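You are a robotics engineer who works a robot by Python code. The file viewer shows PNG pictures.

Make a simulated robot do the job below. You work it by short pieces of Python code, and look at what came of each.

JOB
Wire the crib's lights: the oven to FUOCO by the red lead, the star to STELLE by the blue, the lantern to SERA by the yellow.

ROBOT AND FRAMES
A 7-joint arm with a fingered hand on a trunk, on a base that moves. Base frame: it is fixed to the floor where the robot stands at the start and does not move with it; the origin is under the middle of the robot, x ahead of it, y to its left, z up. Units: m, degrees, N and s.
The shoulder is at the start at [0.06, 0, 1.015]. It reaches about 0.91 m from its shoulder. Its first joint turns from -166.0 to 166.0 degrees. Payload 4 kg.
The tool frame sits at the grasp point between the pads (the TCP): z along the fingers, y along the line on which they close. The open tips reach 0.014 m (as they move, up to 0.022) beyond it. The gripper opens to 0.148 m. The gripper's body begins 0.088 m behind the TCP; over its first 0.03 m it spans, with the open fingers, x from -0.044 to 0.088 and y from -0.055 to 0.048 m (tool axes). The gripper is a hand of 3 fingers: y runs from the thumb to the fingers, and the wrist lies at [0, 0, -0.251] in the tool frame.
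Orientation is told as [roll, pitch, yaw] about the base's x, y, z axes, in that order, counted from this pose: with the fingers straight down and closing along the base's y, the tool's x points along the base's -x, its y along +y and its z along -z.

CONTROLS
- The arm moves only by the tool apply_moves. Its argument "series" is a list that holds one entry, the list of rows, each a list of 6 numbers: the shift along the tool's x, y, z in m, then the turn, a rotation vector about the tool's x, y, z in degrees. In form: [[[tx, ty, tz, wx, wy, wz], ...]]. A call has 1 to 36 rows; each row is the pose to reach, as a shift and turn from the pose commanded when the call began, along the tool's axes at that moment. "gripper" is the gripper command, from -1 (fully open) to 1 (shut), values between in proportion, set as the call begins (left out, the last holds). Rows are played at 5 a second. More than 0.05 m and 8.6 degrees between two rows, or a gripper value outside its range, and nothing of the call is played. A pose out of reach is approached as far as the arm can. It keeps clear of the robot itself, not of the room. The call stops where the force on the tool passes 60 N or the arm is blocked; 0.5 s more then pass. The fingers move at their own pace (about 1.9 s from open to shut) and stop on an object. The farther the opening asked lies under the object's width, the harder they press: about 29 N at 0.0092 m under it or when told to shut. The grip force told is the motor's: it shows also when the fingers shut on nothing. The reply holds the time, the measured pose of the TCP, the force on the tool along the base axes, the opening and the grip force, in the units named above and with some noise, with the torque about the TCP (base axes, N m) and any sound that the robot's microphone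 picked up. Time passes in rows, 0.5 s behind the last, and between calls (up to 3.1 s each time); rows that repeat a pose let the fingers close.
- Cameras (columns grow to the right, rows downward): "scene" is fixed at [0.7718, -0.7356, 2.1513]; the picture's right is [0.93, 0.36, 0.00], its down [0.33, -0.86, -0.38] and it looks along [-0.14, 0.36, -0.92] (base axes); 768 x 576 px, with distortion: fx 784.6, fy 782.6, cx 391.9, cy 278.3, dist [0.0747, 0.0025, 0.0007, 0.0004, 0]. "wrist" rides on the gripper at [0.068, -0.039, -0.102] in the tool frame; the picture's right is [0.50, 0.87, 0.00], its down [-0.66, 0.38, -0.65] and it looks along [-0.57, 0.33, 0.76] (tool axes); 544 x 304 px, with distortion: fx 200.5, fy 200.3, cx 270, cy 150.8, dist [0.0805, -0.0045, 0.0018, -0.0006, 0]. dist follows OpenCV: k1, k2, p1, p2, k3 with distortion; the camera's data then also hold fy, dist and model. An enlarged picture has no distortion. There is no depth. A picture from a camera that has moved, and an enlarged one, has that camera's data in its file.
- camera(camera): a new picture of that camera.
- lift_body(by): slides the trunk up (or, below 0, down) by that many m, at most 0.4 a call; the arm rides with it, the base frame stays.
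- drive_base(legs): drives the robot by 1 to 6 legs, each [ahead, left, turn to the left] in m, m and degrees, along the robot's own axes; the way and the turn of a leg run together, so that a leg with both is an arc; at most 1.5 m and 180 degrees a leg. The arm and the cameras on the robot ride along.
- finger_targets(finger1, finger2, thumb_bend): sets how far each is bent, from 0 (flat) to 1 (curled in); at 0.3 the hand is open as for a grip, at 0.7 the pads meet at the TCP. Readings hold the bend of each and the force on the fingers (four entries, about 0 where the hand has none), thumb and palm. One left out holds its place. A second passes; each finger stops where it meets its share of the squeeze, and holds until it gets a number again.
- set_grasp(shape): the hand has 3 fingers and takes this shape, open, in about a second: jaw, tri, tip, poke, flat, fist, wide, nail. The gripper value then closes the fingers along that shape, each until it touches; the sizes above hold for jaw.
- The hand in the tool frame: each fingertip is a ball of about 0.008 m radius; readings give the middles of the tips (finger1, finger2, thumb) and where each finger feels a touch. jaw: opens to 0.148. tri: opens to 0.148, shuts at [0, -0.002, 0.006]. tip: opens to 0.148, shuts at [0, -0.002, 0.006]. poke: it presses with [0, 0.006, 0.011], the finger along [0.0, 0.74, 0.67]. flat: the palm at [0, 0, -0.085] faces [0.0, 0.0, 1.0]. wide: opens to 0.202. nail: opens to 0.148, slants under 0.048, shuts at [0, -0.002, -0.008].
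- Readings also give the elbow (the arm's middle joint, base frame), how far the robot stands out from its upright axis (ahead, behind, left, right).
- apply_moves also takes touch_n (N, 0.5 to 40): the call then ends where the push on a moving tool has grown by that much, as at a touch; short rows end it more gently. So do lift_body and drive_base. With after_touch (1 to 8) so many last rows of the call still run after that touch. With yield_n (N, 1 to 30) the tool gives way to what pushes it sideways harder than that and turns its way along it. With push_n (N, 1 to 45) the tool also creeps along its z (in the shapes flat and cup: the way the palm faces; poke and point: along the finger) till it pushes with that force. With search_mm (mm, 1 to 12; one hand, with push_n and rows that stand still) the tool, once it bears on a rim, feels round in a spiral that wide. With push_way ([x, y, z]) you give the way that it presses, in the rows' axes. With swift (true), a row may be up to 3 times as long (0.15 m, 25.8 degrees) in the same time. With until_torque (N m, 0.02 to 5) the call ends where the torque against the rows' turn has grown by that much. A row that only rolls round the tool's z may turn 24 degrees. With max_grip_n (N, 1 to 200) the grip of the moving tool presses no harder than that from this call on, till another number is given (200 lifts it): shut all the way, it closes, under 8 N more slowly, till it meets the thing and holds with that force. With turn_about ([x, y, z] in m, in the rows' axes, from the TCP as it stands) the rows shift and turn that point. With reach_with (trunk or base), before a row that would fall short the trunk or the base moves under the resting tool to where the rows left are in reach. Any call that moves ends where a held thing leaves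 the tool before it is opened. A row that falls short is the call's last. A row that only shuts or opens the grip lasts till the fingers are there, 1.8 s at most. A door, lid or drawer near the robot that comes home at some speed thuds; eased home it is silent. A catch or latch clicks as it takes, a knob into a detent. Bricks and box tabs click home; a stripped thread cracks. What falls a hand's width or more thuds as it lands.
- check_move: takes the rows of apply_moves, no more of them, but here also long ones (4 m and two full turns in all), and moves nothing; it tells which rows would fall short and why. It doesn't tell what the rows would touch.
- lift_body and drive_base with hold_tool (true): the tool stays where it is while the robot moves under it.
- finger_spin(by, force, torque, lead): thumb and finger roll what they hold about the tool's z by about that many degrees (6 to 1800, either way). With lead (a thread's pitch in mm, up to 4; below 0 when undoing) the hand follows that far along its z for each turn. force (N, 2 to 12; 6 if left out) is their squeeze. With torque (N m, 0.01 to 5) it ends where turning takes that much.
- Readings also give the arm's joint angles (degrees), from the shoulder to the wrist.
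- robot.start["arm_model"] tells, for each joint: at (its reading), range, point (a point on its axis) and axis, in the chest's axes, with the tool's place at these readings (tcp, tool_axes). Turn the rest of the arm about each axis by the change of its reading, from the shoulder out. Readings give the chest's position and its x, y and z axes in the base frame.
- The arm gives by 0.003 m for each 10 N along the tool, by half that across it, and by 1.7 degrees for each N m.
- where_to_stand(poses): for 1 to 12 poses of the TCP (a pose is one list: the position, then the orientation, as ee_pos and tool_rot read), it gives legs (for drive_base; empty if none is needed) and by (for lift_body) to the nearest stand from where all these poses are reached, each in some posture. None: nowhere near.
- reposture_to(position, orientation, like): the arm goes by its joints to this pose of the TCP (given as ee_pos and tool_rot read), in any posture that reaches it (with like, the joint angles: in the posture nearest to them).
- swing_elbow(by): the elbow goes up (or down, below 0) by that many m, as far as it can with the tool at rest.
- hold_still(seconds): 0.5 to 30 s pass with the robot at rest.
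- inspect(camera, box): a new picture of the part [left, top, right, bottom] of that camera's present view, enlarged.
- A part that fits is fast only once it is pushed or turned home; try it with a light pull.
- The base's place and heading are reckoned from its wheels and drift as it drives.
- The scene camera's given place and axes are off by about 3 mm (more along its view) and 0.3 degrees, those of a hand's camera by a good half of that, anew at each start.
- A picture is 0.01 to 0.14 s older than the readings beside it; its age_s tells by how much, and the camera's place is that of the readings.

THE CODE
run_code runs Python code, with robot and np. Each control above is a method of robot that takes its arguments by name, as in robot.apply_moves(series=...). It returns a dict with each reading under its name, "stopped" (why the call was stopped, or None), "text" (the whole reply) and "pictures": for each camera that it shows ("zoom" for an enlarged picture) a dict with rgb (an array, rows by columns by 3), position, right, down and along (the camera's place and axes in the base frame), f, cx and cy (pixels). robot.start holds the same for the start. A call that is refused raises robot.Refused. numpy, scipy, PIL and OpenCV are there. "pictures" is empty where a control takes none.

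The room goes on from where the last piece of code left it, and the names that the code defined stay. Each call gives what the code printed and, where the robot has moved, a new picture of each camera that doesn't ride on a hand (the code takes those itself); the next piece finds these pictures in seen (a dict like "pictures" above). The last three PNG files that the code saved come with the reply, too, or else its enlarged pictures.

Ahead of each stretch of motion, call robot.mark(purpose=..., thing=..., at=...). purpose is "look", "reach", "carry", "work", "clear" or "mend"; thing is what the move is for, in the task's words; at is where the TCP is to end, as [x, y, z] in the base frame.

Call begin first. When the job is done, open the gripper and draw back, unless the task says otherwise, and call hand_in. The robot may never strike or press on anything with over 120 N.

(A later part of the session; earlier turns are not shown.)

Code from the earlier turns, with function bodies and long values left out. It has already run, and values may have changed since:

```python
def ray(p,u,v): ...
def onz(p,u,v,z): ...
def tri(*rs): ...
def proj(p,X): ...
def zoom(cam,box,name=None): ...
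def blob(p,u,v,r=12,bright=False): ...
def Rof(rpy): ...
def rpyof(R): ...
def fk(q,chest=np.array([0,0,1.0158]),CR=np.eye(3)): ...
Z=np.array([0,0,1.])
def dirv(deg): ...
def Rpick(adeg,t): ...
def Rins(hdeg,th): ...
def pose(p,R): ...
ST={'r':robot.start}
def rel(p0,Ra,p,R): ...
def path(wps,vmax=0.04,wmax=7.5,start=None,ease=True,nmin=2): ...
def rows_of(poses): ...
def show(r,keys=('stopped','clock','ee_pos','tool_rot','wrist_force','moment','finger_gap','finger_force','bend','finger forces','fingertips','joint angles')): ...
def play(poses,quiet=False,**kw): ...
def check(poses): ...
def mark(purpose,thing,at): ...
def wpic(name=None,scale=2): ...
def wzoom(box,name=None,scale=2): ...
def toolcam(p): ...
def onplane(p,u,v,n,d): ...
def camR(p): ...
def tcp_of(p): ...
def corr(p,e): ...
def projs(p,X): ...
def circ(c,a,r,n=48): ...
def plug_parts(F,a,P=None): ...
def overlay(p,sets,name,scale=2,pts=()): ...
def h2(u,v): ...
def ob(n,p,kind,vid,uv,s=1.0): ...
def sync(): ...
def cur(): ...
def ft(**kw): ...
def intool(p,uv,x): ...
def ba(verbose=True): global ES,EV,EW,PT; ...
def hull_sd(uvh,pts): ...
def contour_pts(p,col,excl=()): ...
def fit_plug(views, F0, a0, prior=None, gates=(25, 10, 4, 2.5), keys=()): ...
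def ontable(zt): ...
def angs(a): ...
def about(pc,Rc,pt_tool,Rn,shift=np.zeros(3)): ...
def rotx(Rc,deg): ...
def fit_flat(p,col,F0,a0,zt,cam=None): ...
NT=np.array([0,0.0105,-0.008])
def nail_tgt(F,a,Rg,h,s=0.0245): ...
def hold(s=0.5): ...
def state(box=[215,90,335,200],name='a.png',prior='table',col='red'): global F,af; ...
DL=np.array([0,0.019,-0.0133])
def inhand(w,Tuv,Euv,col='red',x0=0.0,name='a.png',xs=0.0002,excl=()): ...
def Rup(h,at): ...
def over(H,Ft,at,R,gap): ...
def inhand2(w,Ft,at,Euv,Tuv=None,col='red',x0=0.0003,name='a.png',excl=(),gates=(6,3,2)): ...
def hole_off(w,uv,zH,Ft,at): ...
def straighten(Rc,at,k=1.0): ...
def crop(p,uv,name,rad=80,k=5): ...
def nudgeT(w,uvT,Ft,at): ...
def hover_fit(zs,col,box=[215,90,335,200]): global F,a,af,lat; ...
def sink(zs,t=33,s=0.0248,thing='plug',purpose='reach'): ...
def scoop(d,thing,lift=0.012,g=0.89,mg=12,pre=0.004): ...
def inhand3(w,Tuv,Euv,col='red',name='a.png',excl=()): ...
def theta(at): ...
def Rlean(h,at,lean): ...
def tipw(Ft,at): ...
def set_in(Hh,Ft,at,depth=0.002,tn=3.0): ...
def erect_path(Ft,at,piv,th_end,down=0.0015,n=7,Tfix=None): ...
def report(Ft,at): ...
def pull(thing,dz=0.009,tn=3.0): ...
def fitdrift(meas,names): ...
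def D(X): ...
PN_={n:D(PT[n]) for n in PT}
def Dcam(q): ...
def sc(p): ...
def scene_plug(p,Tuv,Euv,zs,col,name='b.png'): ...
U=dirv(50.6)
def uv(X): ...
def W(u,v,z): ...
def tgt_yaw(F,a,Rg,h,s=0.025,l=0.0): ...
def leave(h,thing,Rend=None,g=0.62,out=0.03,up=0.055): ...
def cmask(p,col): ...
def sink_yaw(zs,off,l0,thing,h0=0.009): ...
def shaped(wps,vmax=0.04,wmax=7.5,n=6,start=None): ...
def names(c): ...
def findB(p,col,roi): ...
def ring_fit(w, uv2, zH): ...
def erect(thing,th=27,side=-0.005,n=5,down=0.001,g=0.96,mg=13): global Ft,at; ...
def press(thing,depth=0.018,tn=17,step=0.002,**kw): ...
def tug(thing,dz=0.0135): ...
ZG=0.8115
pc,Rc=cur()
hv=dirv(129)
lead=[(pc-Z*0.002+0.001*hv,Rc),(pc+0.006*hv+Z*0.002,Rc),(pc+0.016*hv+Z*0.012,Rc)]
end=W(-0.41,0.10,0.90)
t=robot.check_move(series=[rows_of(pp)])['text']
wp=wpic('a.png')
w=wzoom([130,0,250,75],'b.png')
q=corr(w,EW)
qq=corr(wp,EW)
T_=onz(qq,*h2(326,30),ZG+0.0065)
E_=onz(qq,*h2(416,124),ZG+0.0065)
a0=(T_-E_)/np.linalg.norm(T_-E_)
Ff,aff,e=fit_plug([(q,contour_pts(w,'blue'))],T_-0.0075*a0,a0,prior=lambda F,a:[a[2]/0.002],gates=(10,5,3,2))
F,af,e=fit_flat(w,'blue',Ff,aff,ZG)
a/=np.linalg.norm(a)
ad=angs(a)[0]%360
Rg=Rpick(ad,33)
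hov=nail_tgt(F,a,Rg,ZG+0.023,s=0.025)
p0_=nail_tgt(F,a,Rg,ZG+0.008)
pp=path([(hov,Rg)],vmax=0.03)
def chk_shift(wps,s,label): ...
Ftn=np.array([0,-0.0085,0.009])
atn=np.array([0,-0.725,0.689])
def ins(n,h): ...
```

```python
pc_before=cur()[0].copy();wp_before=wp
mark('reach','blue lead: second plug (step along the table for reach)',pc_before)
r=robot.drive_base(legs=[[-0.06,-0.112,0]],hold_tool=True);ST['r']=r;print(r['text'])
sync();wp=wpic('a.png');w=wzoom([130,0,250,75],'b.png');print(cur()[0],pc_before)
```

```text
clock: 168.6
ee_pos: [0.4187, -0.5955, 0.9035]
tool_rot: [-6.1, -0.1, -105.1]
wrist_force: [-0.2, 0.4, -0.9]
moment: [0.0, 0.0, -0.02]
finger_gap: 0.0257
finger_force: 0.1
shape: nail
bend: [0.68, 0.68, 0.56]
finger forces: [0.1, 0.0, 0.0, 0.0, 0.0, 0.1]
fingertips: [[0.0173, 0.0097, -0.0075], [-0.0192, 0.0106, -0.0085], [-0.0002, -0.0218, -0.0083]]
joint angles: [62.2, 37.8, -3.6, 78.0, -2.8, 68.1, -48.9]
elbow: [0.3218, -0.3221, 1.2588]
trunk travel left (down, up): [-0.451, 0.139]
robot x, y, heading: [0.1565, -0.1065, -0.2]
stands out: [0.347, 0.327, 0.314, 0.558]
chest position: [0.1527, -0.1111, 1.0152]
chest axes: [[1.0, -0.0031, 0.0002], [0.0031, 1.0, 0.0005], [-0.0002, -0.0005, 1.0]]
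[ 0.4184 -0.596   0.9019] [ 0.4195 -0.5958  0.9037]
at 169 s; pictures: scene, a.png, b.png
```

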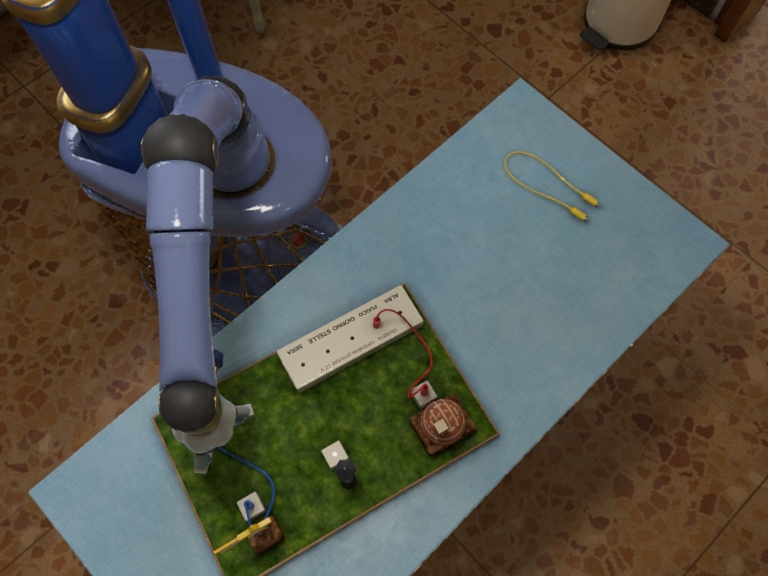

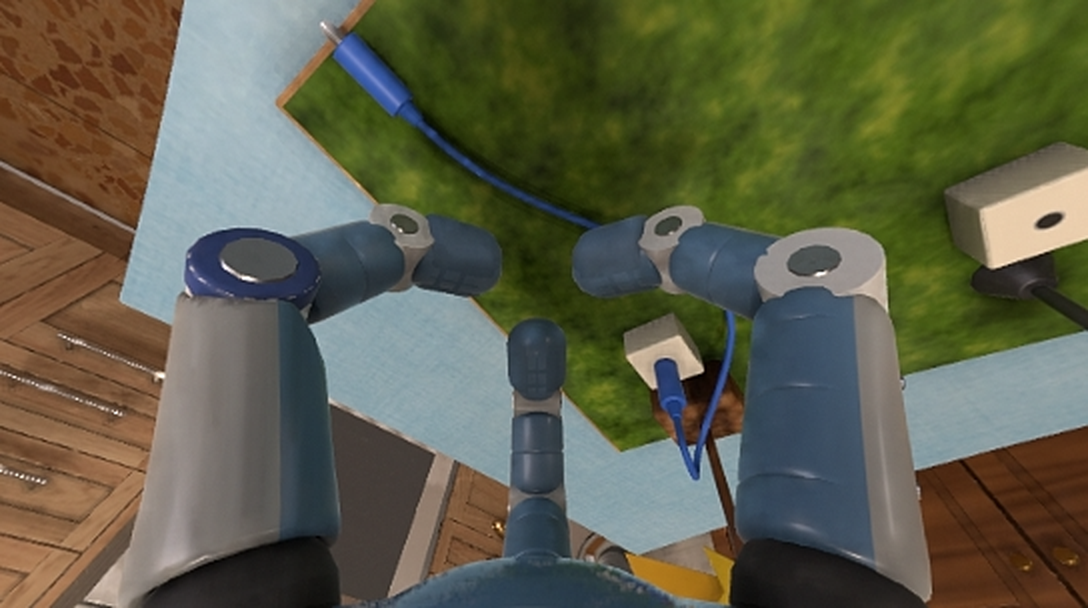

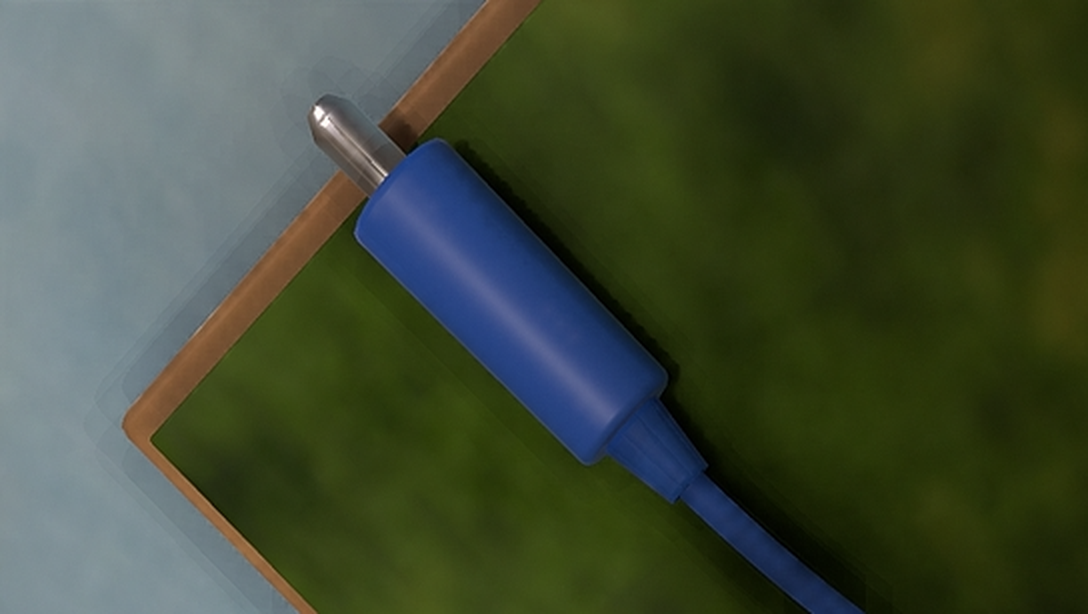

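```python
q=corr(w,EW);qq=corr(wp,EW)
T_=onz(q,*h2(331,118),ZG+0.0085);E_=onz(q,*h2(692,484),ZG+0.0085);a0=(T_-E_)/np.linalg.norm(T_-E_);print(np.linalg.norm(T_-E_))
Ff,aff,e=fit_plug([(q,contour_pts(w,'blue'))],T_-0.0075*a0,a0,prior=lambda F,a:[a[2]/0.002],gates=(6,4,3,2),keys=[(q,'T',h2(331,118),0.5),(q,'E',h2(692,484),0.5)]);print('free',Ff,angs(aff),e,uv(Ff))
overlay(q,plug_parts(Ff,aff),'b.png')
print('corner',uv(onz(qq,*h2(277,104),0.8125)),'lantern hole',onz(qq,*h2(1049,220),0.836),PN_['lantern'])
ZG=0.8128
F,af,e=fit_flat(w,'blue',Ff,aff,ZG);print(F,angs(af),e,uv(F))
a=af.copy();a[2]=0;a/=np.linalg.norm(a);lat=np.cross(Z,a);ad=angs(a)[0]%360
Rg=Rpick(ad,33);hov=nail_tgt(F,a,Rg,ZG+0.024,s=0.025)
pp=path([(hov+Z*0.028-0.018*a,Rpick(ad+4,26)),(hov,Rg)],vmax=0.028,wmax=7);print(len(pp))
t=robot.check_move(series=[rows_of(pp)])['text'];print(t)
assert t.startswith('every row is in reach')
mark('reach','blue lead: second plug',hov)
r=play(pp)
w=hover_fit(ZG,'blue');wp=wpic('c.png')
```

```text
0.04394447813886943
free [ 0.3236 -0.5667  0.8208] (147.0, -0.0) [(239, 1.31)] [-0.4474  0.0079]
corner [-0.4965  0.0023] lantern hole [ 0.6027 -0.5519  0.836 ] [ 0.6025 -0.5519  0.8371]
[ 0.3228 -0.5673  0.8193] (147.4, 0.0) [(259, 1.35)] [-0.4484  0.0076]
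7
every row is in reach
fingertips at the last pose, as now bent (base frame): [[0.354, -0.564, 0.839], [0.334, -0.595, 0.839], [0.322, -0.565, 0.856]]
{'stopped': None, 'clock': 170.4, 'ee_pos': [0.3337, -0.5724, 0.8362], 'tool_rot': [-32.8, -0.1, -122.5], 'wrist_force': [0.2, 0.1, -0.3], 'moment': [0.0, 0.04, -0.01], 'finger_gap': 0.0257, 'finger_force': 0.1, 'bend': [0.68, 0.68, 0.56], 'finger forces': [0.0, 0.1, 0.0, 0.0, 0.1, 0.0], 'fingertips': [[0.0173, 0.0097, -0.0075], [-0.0192, 0.0106, -0.0085], [-0.0002, -0.0218, -0.0083]], 'joint angles': [59.1, 53.7, -12.5, 69.4, -8.9, 84.6, -33.7]}
["joints allow a turn about the tool's z of: [240.0, -160.0]"]
tcp [ 0.332  -0.5721  0.8343] [ -32.8868   -0.019  -122.5945]
F [ 0.3216 -0.5666  0.8193] (146.6, -0.0) [(168, 1.45)]
fingers ax,lat,h -0.024618668144425853 -0.00044731176124100566 0.022658692439508243
at 170 s; pictures: scene, b.png, a.png, c.png
```

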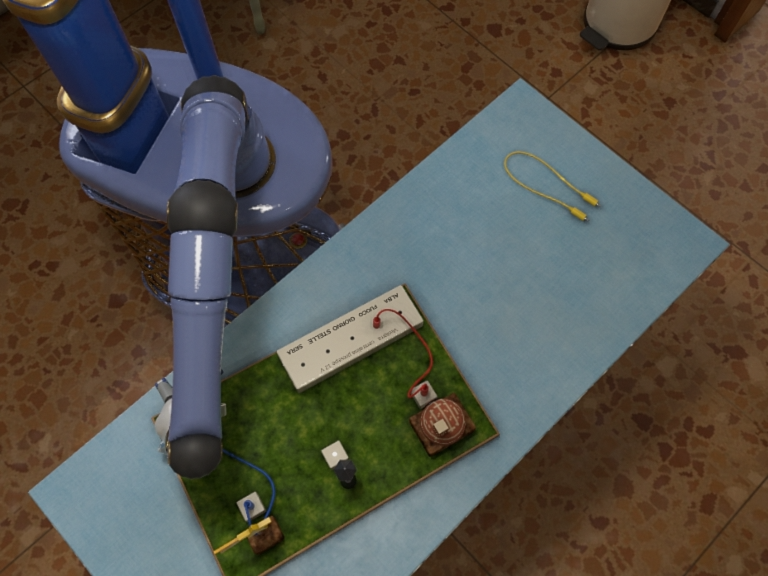

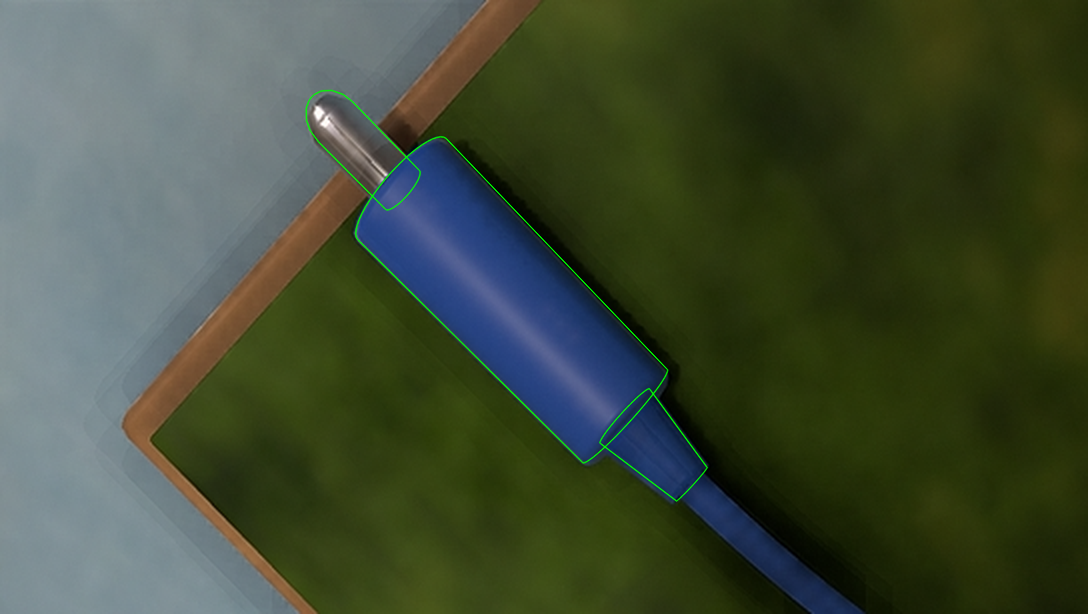

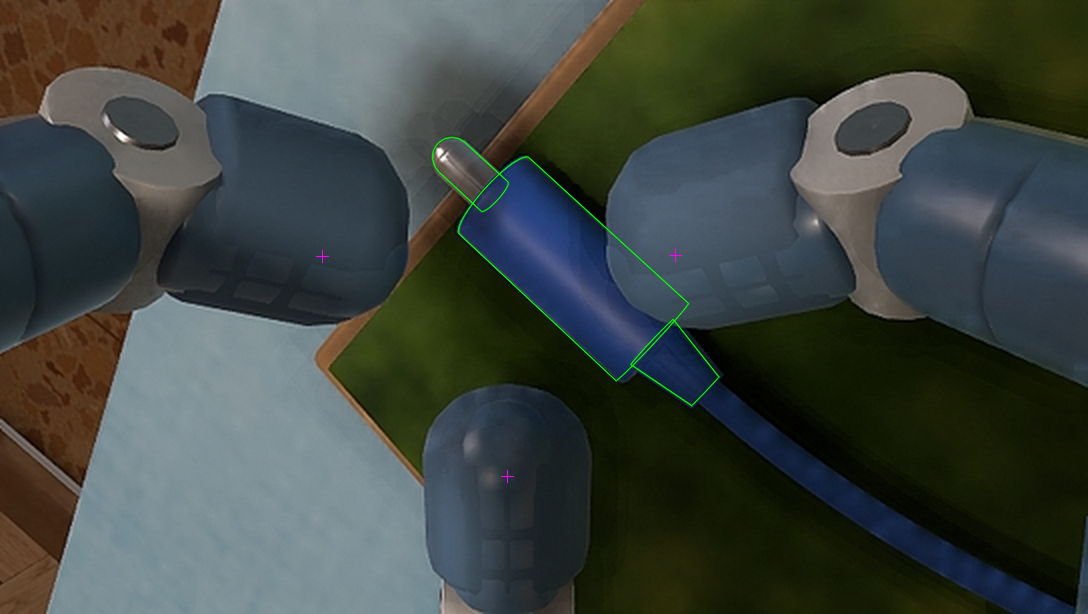

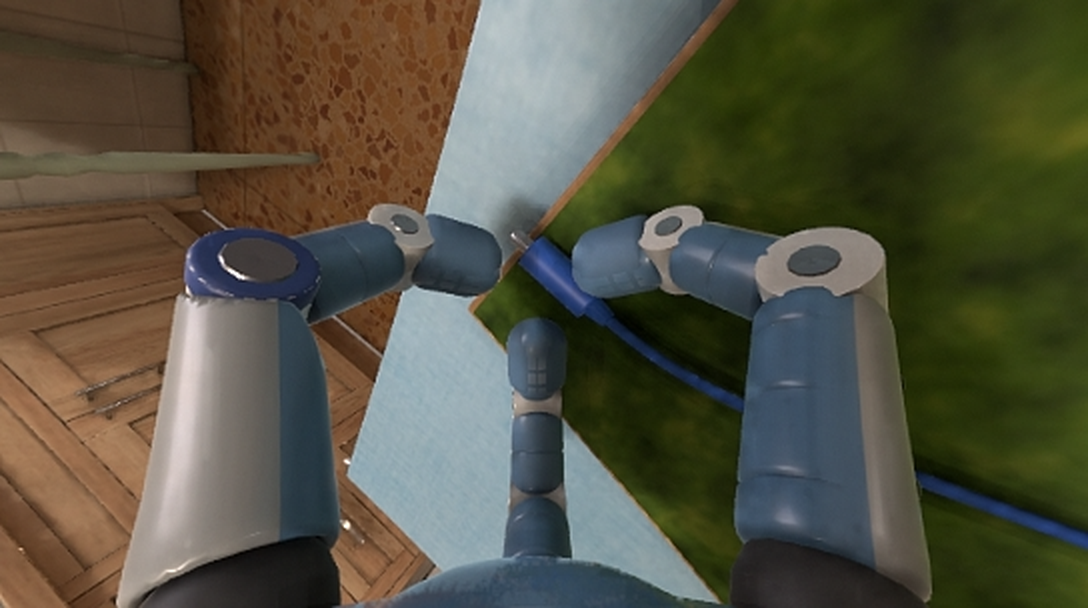

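```python
r=sink(ZG,thing='blue lead: second plug',s=0.025)
w=hover_fit(ZG,'blue')
```

```text
{'stopped': "stopped in row 7: the force on the tool changed by as much as was asked; the commanded pose now lies on the row's line, as far along as the tool got", 'clock': 172.2, 'ee_pos': [0.3322, -0.573, 0.8233], 'tool_rot': [-32.7, 0.0, -123.3], 'wrist_force': [0.6, -0.8, 2.8], 'moment': [-0.04, 0.02, 0.01], 'finger_gap': 0.026, 'finger_force': 0.1, 'bend': [0.68, 0.68, 0.56], 'finger forces': [0.5, 1.1, 0.0, 0.0, 0.0, 0.0], 'fingertips': [[0.0189, 0.0096, -0.0079], [-0.0179, 0.0099, -0.008], [-0.0002, -0.0218, -0.0083]], 'joint angles': [59.4, 55.1, -12.5, 69.0, -8.4, 83.8, -33.0]}
['touch: [[0.0185, 0.0162, -0.0011], [-0.0191, 0.0162, -0.0006], -]', "joints allow a turn about the tool's z of: [240.0, -160.0]", "stopped in row 7: the force on the tool changed by as much as was asked; the commanded pose now lies on the row's line, as far along as the tool got"]
tcp [ 0.3319 -0.5736  0.8235] [ -32.8009    0.1193 -123.2912]
F [ 0.321  -0.5678  0.8193] (147.3, 0.0) [(161, 1.36)]
fingers ax,lat,h -0.024846501639204027 -0.0014051712237082815 0.01205609320461365
at 172 s; pictures: scene, a.png
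```

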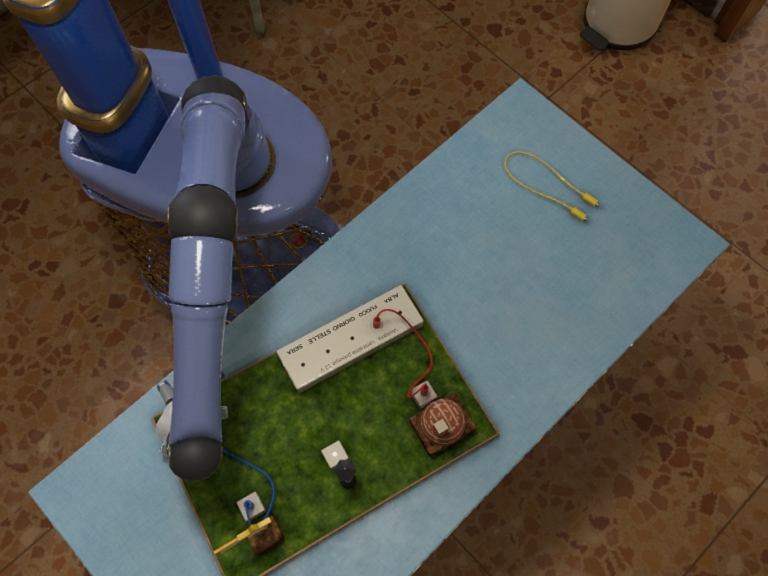

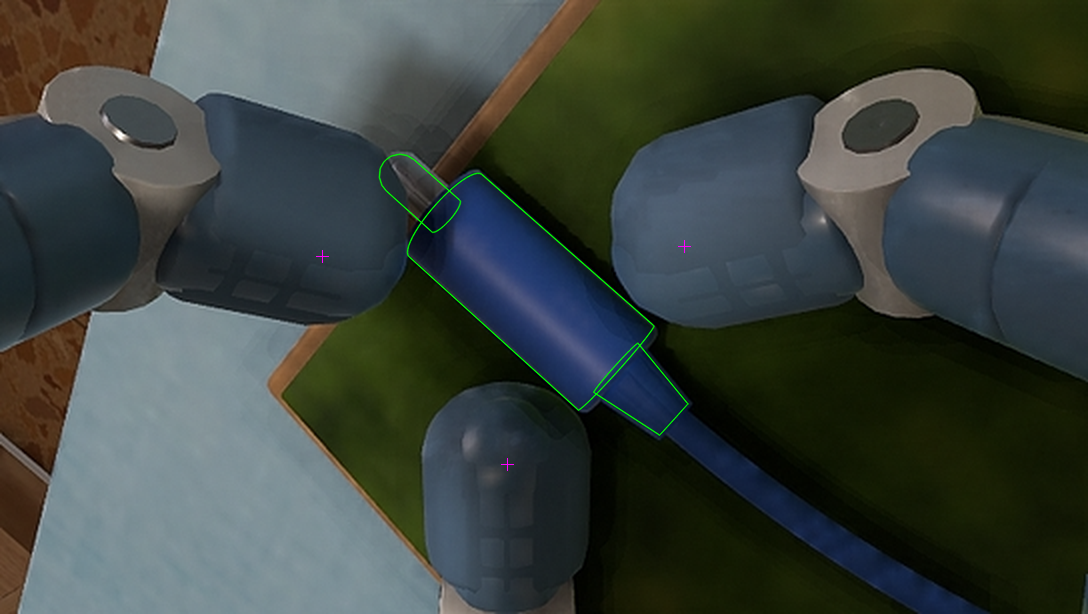

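```python
ZG=0.8158
pc,Rc=cur();q=corr(w,EW)
Ff,aff,e=fit_plug([(q,contour_pts(w,'blue',excl=[(180,60,212,150)]))],F+Z*0.003-0.0019*lat,af,prior=lambda F,a:[a[2]/0.001,(F[2]-ZG-0.0065)/0.0003],gates=(6,4,3,2));print(Ff,angs(aff),e)
overlay(q,plug_parts(Ff,aff),'b.png')
m=pc+Rc@NT;ax=(m-Ff)@a;la=(m-Ff)@lat;print(ax,la)
d=(-0.025-ax)*a-la*lat;print(d)
assert np.linalg.norm(d)<0.003
def scoop(d,thing,lift=0.012,g=0.89,mg=12,pre=0.004,top=20):
    pc,Rc=cur();pc=pc+d;f=top/20
    seq=((0,-pre*0.8),(0,-pre),(0,-pre),(0,-pre),(4*f,-pre*0.8),(10*f,-pre*0.3),(16*f,0.002),(top,0.006),(top,lift))
    pp=[about(pc,Rc,DL,rotx(Rc,k),Z*dz) for k,dz in seq]
    t=robot.check_move(series=[rows_of(pp)])['text'];assert t.startswith('every row is in reach'),t
    wr=pp[-1][0]-0.251*pp[-1][1][:,2];print('wrist',uv(wr),wr[2])
    mark('carry',thing,pp[-1][0])
    return play(pp,gripper=g,max_grip_n=mg)
r=scoop(d,'blue lead: second plug',top=15)
sync();w=wzoom([215,90,335,200],'a.png')
```

```text
[ 0.3219 -0.5672  0.8217] (148.2, -0.0) [(123, 1.15)]
-0.025022719136638095 8.845836292842005e-05
[0.     0.0001 0.    ]
wrist [-0.4278  0.2041] 1.0100813400530673
{'stopped': None, 'clock': 174.5, 'ee_pos': [0.3327, -0.5734, 0.8427], 'tool_rot': [-47.9, 0.0, -123.3], 'wrist_force': [-0.1, 0.1, 0.2], 'moment': [0.03, 0.0, 0.02], 'finger_gap': 0.0116, 'finger_force': 11.2, 'bend': [0.72, 0.73, 0.61], 'finger forces': [9.8, 9.9, 0.1, 0.0, 3.7, 0.0], 'fingertips': [[0.0127, 0.0063, -0.0086], [-0.012, 0.0055, -0.0091], [0.0, -0.0112, -0.0107]], 'joint angles': [57.7, 66.5, -14.8, 50.6, -12.5, 104.1, -34.2]}
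['touch: [[0.0065, 0.0061, -0.0036], [-0.0048, 0.006, -0.0033], [0.0013, -0.005, -0.004]]', "joints allow a turn about the tool's z of: [230.0, -150.0]"]
at 174 s; pictures: scene, b.png, a.png
```

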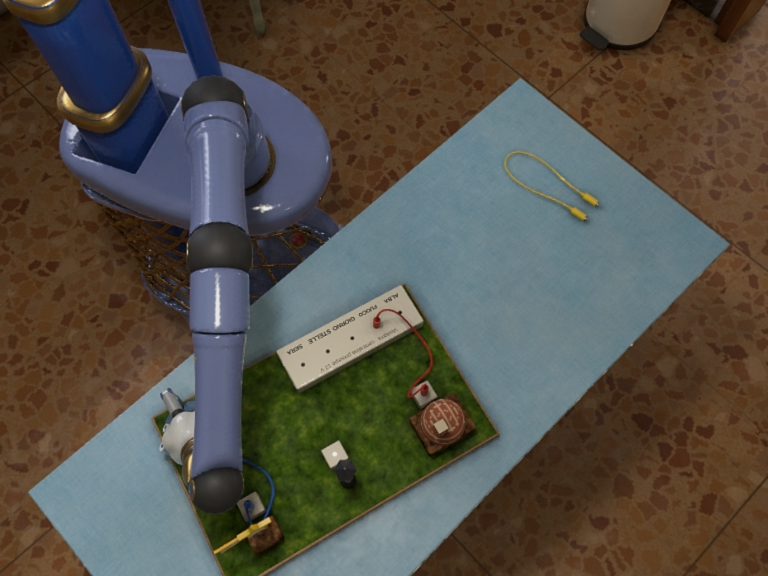

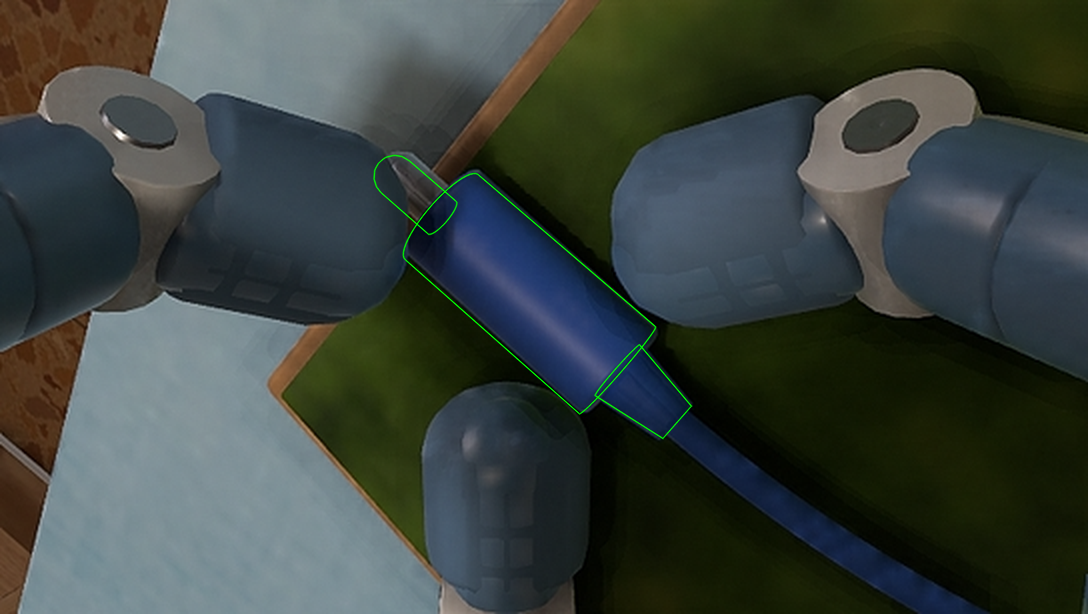

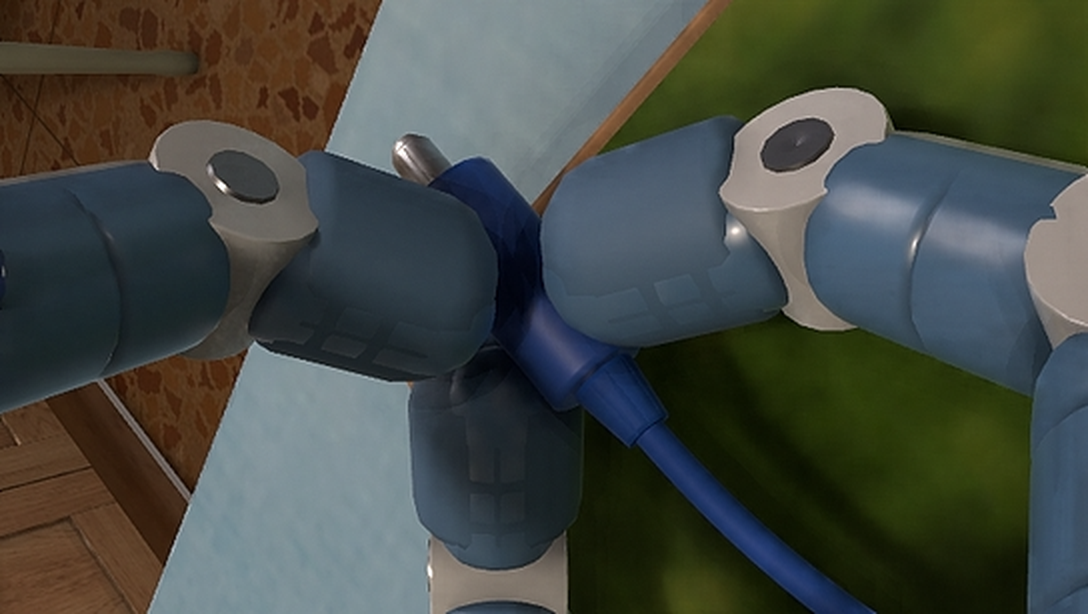

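```python
Ft,at=inhand3(w,h2(413,155),h2(649,429),'blue',name='b.png')
def nos(Ft,at,side=0.0):
    atb=at.copy();atb[0]=side;atb/=np.linalg.norm(atb);return atb
H=PN_['STELLE'];Ri=Rlean(120,nos(Ft,at),14);hov=over(H,Ft,at,Ri,0.010);print(hov,rpyof(Ri))
wps=[(W(-0.428,0.03,0.885),Rpick(144,28)),(W(-0.31,0.058,0.915),Rpick(131,-8)),(hov+Z*0.024-0.014*U,Rpick(121,-29)),(hov,Ri)]
pp=path(wps,vmax=0.033,wmax=7.5);print(len(pp))
t=robot.check_move(series=[rows_of(pp)])['text'];print(t)
assert t.startswith('every row is in reach')
mark('carry','blue lead: second plug to STELLE',hov)
r=play(pp)
sync();w0=wzoom([215,90,335,200],'b.png');w=wzoom([225,95,285,140],'a.png');wp=wpic('c.png')
print(cur()[0],hov); print('pred hole',projs(corr(w,EW),H)*2,'pred T',projs(corr(toolcam(w),EW),Ft+0.0075*at)*2)
```

```text
keys [ 0.0002 -0.0136  0.0173] [ 0.0002  0.0175 -0.0139] 0.0440552616130997 theta 44.89294411252374
fit [ 0.0005 -0.0086  0.0108] [ 0.0102 -0.7231  0.6907] [(122, 0.84)] theta 46.31072086440674 side 0.5836275789360575
  s 0.0205 x 0.0062 n 0.0003
  s 0.0204 x -0.0051 n 0.0001
  s 0.0128 x 0.0009 n 0.0082
[ 0.5263 -0.3989  0.8777] [  32.3107    0.     -150.    ]
14
every row is in reach
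fingertips at the last pose, as now bent (base frame): [[0.539, -0.393, 0.888], [0.517, -0.404, 0.888], [0.52, -0.386, 0.881]]
{'stopped': None, 'clock': 177.8, 'ee_pos': [0.5281, -0.397, 0.8775], 'tool_rot': [32.2, 0.0, -149.6], 'wrist_force': [0.2, 0.1, -1.0], 'moment': [-0.03, 0.0, 0.01], 'finger_gap': 0.012, 'finger_force': 11.7, 'bend': [0.72, 0.73, 0.61], 'finger forces': [12.3, 13.2, 0.1, 0.0, 2.6, 0.1], 'fingertips': [[0.0127, 0.0063, -0.0086], [-0.0116, 0.0059, -0.0081], [0.0009, -0.0131, -0.0086]], 'joint angles': [-1.0, 12.7, -38.0, 136.9, -55.8, 6.5, 79.4]}
['touch: [[0.0055, 0.007, -0.0042], [-0.0061, 0.0075, -0.0054], [0.0013, -0.0069, -0.0024]]', "joints allow a turn about the tool's z of: [220.0, -270.0]"]
[ 0.5267 -0.3975  0.8775] [ 0.5263 -0.3989  0.8777]
pred hole [[390.1122 167.4179]] pred T [[489.1165 315.2761]]
at 178 s; pictures: scene, b.png, a.png, c.png
```

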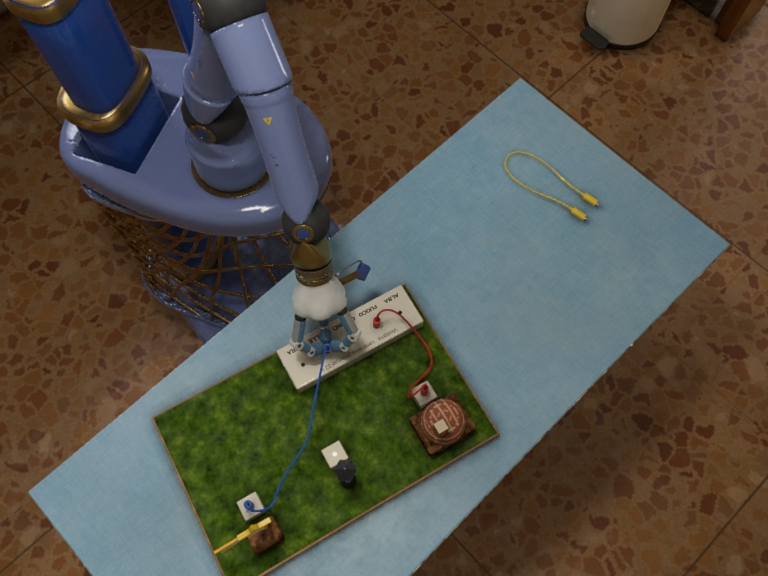

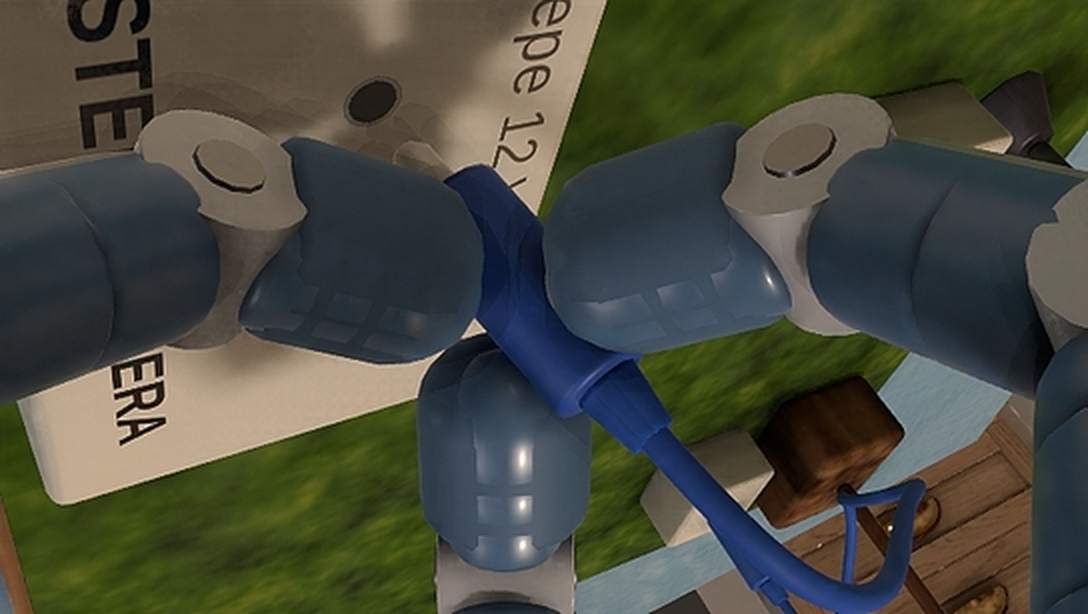

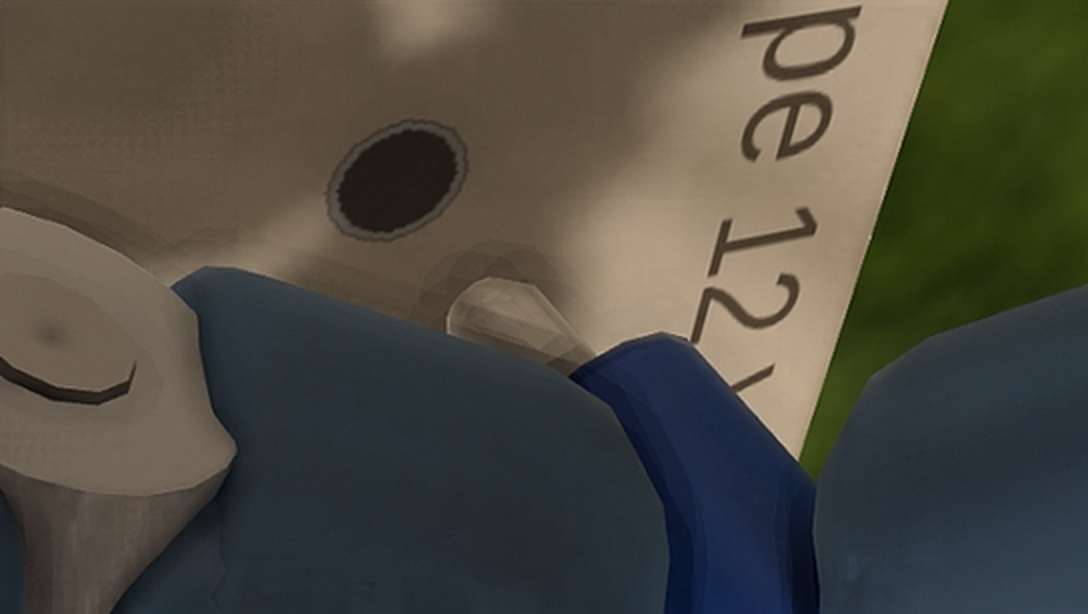

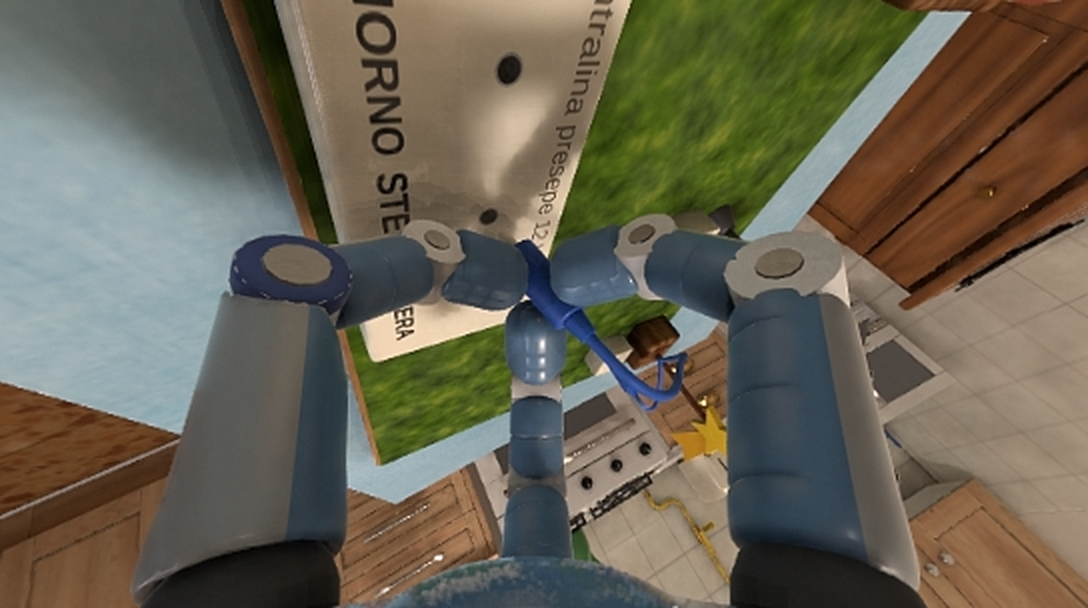

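```python
Ft,at=inhand3(w0,h2(416,165),h2(654,435),'blue',name='c.png')
Ft,at=nudgeT(w,h2(497,327),Ft,at);print(Ft,at,theta(at))
Hr,rad,sd=ring_fit(w,(397,181),H[2]);print(Hr,rad,sd)
Hh,Tw,aw=hole_off(w,h2(397,181),H[2],Ft,at)
assert np.linalg.norm((Hh-Tw)[:2])<0.005 and abs(rad-0.003285)<0.00006
pp=set_in(Hh,Ft,at,depth=0.0025)
print([np.round(p[0]-cur()[0],4) for p in pp])
mark('carry','blue lead: pin into STELLE',pp[-1][0])
r=play(pp,touch_n=3)
sync();w0=wzoom([215,90,335,200],'b.png');w=wzoom([225,95,285,140],'a.png');print(cur()[0])
```

```text
keys [ 0.0003 -0.0131  0.0152] [ 0.0003  0.0179 -0.0147] 0.04316616897623315 theta 46.06238469356338
fit [ 0.0003 -0.0079  0.0095] [-0.0029 -0.7205  0.6935] [(121, 0.86)] theta 46.09279846101688 side -0.16547085170248557
  s 0.0203 x 0.0051 n -0.0005
  s 0.0214 x -0.0065 n 0.0
  s 0.009 x 0.001 n 0.0078
[ 0.0006 -0.0082  0.0098] [ 0.0127 -0.7194  0.6945] 46.010799865826954
[ 0.5246 -0.3963  0.8443] 0.0033090799330478377 5.042804594493514e-05
hole [ 0.5246 -0.3962  0.8443] tip [ 0.5253 -0.3935  0.8551] d [-0.0006 -0.0027 -0.0108] axis [-0.1109  0.2126 -0.9708] tilt 13.87301915119565
[array([-0.0009, -0.0022, -0.0043]), array([-0.0009, -0.0022, -0.0087]), array([-0.0009, -0.0022, -0.0102]), array([-0.0009, -0.0022, -0.0117]), array([-0.0009, -0.0022, -0.0132]), array([-0.0009, -0.0022, -0.0147]), array([-0.0009, -0.0022, -0.0157])]
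{'stopped': "stopped in row 7: the force on the tool changed by as much as was asked; the commanded pose now lies on the row's line, as far along as the tool got", 'clock': 180.2, 'ee_pos': [0.5264, -0.4004, 0.8637], 'tool_rot': [32.2, 0.0, -149.7], 'wrist_force': [0.0, -0.2, 0.7], 'moment': [0.02, 0.02, -0.01], 'finger_gap': 0.0116, 'finger_force': 11.5, 'bend': [0.72, 0.73, 0.61], 'finger forces': [12.2, 12.6, 0.0, 0.1, 2.3, 0.0], 'fingertips': [[0.0122, 0.0061, -0.0089], [-0.0116, 0.0059, -0.0081], [0.0009, -0.0131, -0.0086]], 'joint angles': [-6.3, 16.7, -44.9, 137.5, -58.0, 1.8, 82.8]}
['touch: [[0.0058, 0.0083, -0.005], [-0.0045, 0.0068, -0.005], [0.0011, -0.0088, -0.0013]]', "joints allow a turn about the tool's z of: [230.0, -280.0]", "stopped in row 7: the force on the tool changed by as much as was asked; the commanded pose now lies on the row's line, as far along as the tool got"]
[ 0.5253 -0.401   0.8631]
at 180 s; pictures: scene, c.png, b.png, a.png
```

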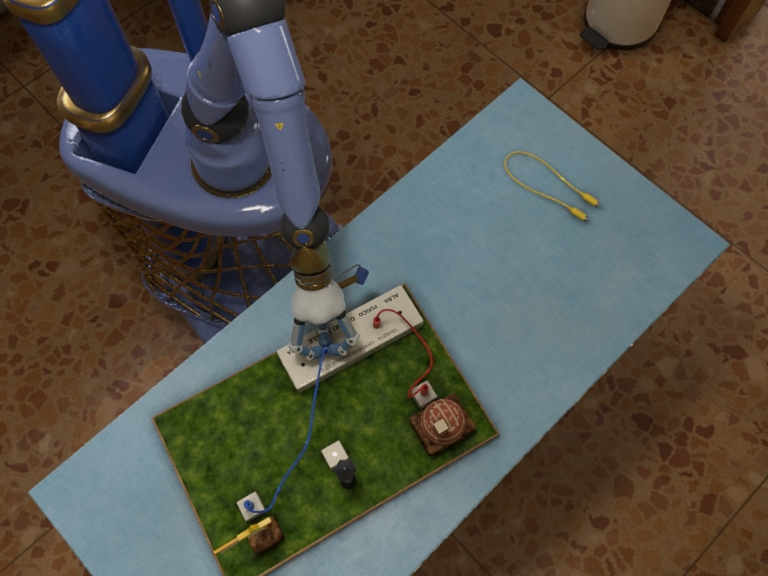

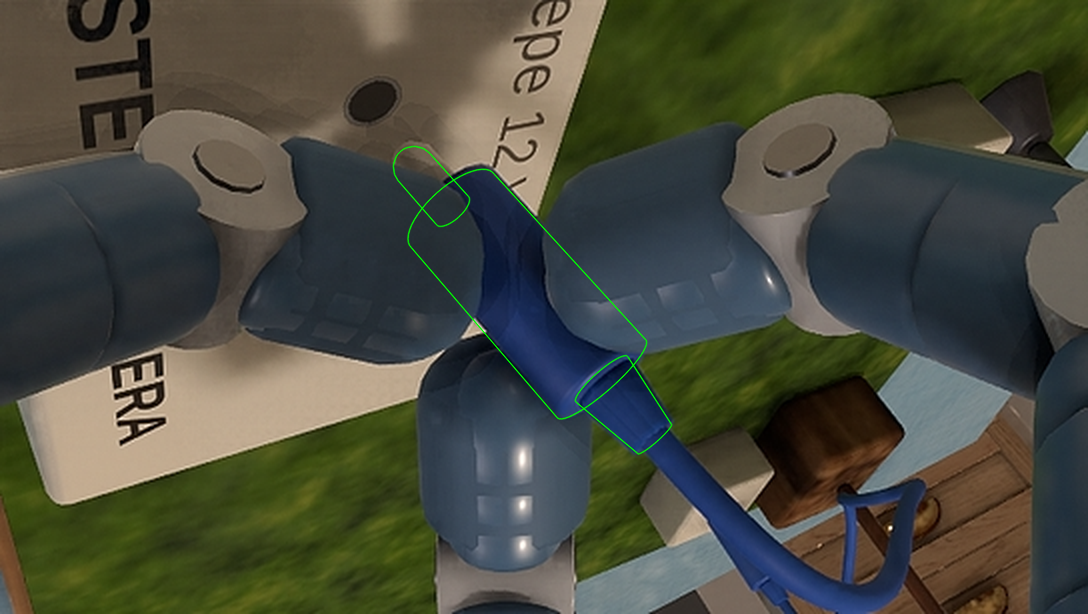

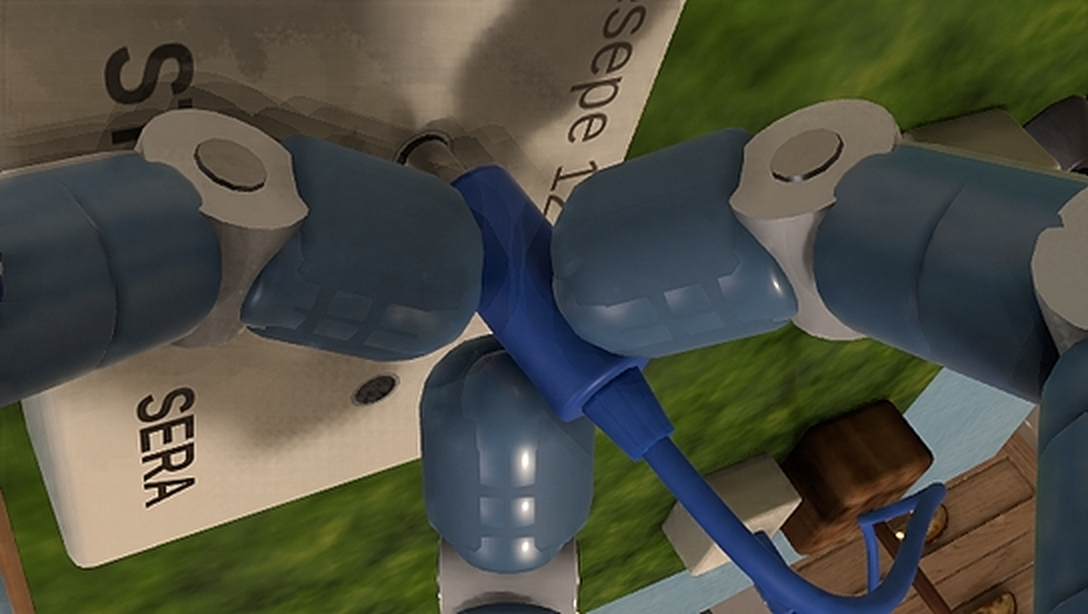

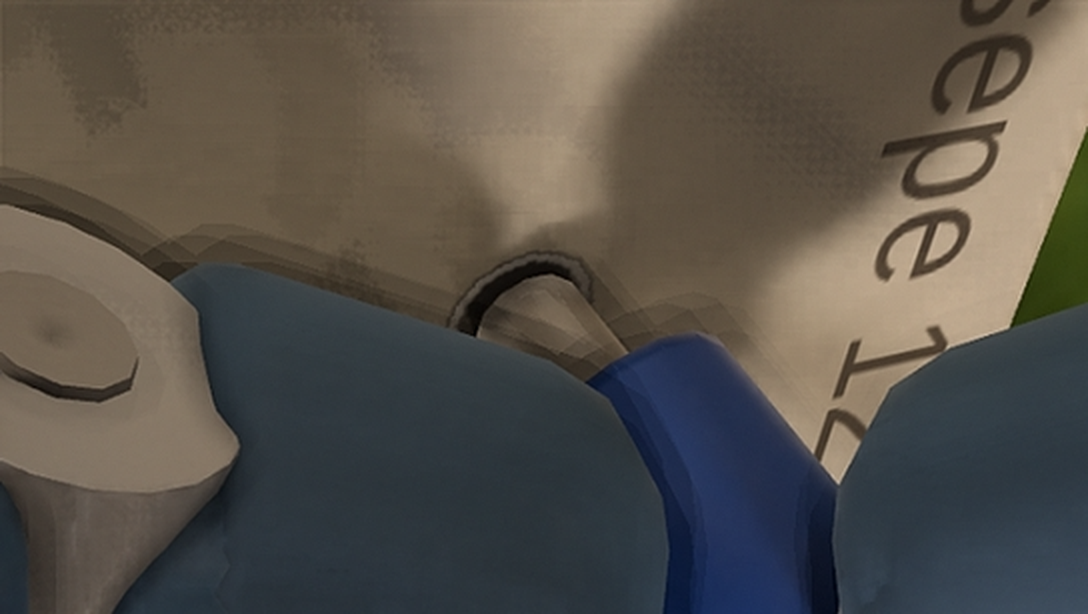

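```python
Ft,at=nudgeT(w,h2(524,324),Ft,at);print(Ft,at,theta(at))
r=erect('blue lead in STELLE',th=27,side=0.01)
w0=wzoom([215,90,335,200],'b.png');w=wzoom([225,95,285,140],'a.png');print(cur()[0])
overlay(corr(toolcam(w0),EW),plug_parts(Ft,at),'b.png')
```

```text
[ 0.0012 -0.0073  0.0098] [ 0.0376 -0.6973  0.7158] 44.251297931728885
{'stopped': 'stopped in row 4: the held thing left the tool; the commanded pose is now the measured one', 'clock': 181.4, 'ee_pos': [0.5257, -0.399, 0.8648], 'tool_rot': [29.9, -0.4, -150.1], 'wrist_force': [-0.1, 0.3, 1.8], 'moment': [0.03, -0.03, 0.0], 'finger_gap': 0.0119, 'finger_force': 13.0, 'bend': [0.72, 0.73, 0.91], 'finger forces': [10.5, 10.9, 0.1, 0.1, 4.8, 0.0], 'fingertips': [[0.013, 0.0066, -0.009], [-0.0117, 0.0044, -0.0089], [0.0, -0.0086, -0.0115]], 'joint angles': [9.6, 13.6, -27.6, 135.8, -52.3, 7.8, 75.3]}
['touch: [[0.0059, 0.0058, -0.0042], [-0.0052, 0.0064, -0.0042], [0.0007, -0.0027, -0.0051]]', "joints allow a turn about the tool's z of: [220.0, -270.0]", 'stopped in row 4: the held thing left the tool; the commanded pose is now the measured one']
[ 0.5246 -0.4005  0.8644]
at 181 s; pictures: scene, a.png, b.png
```

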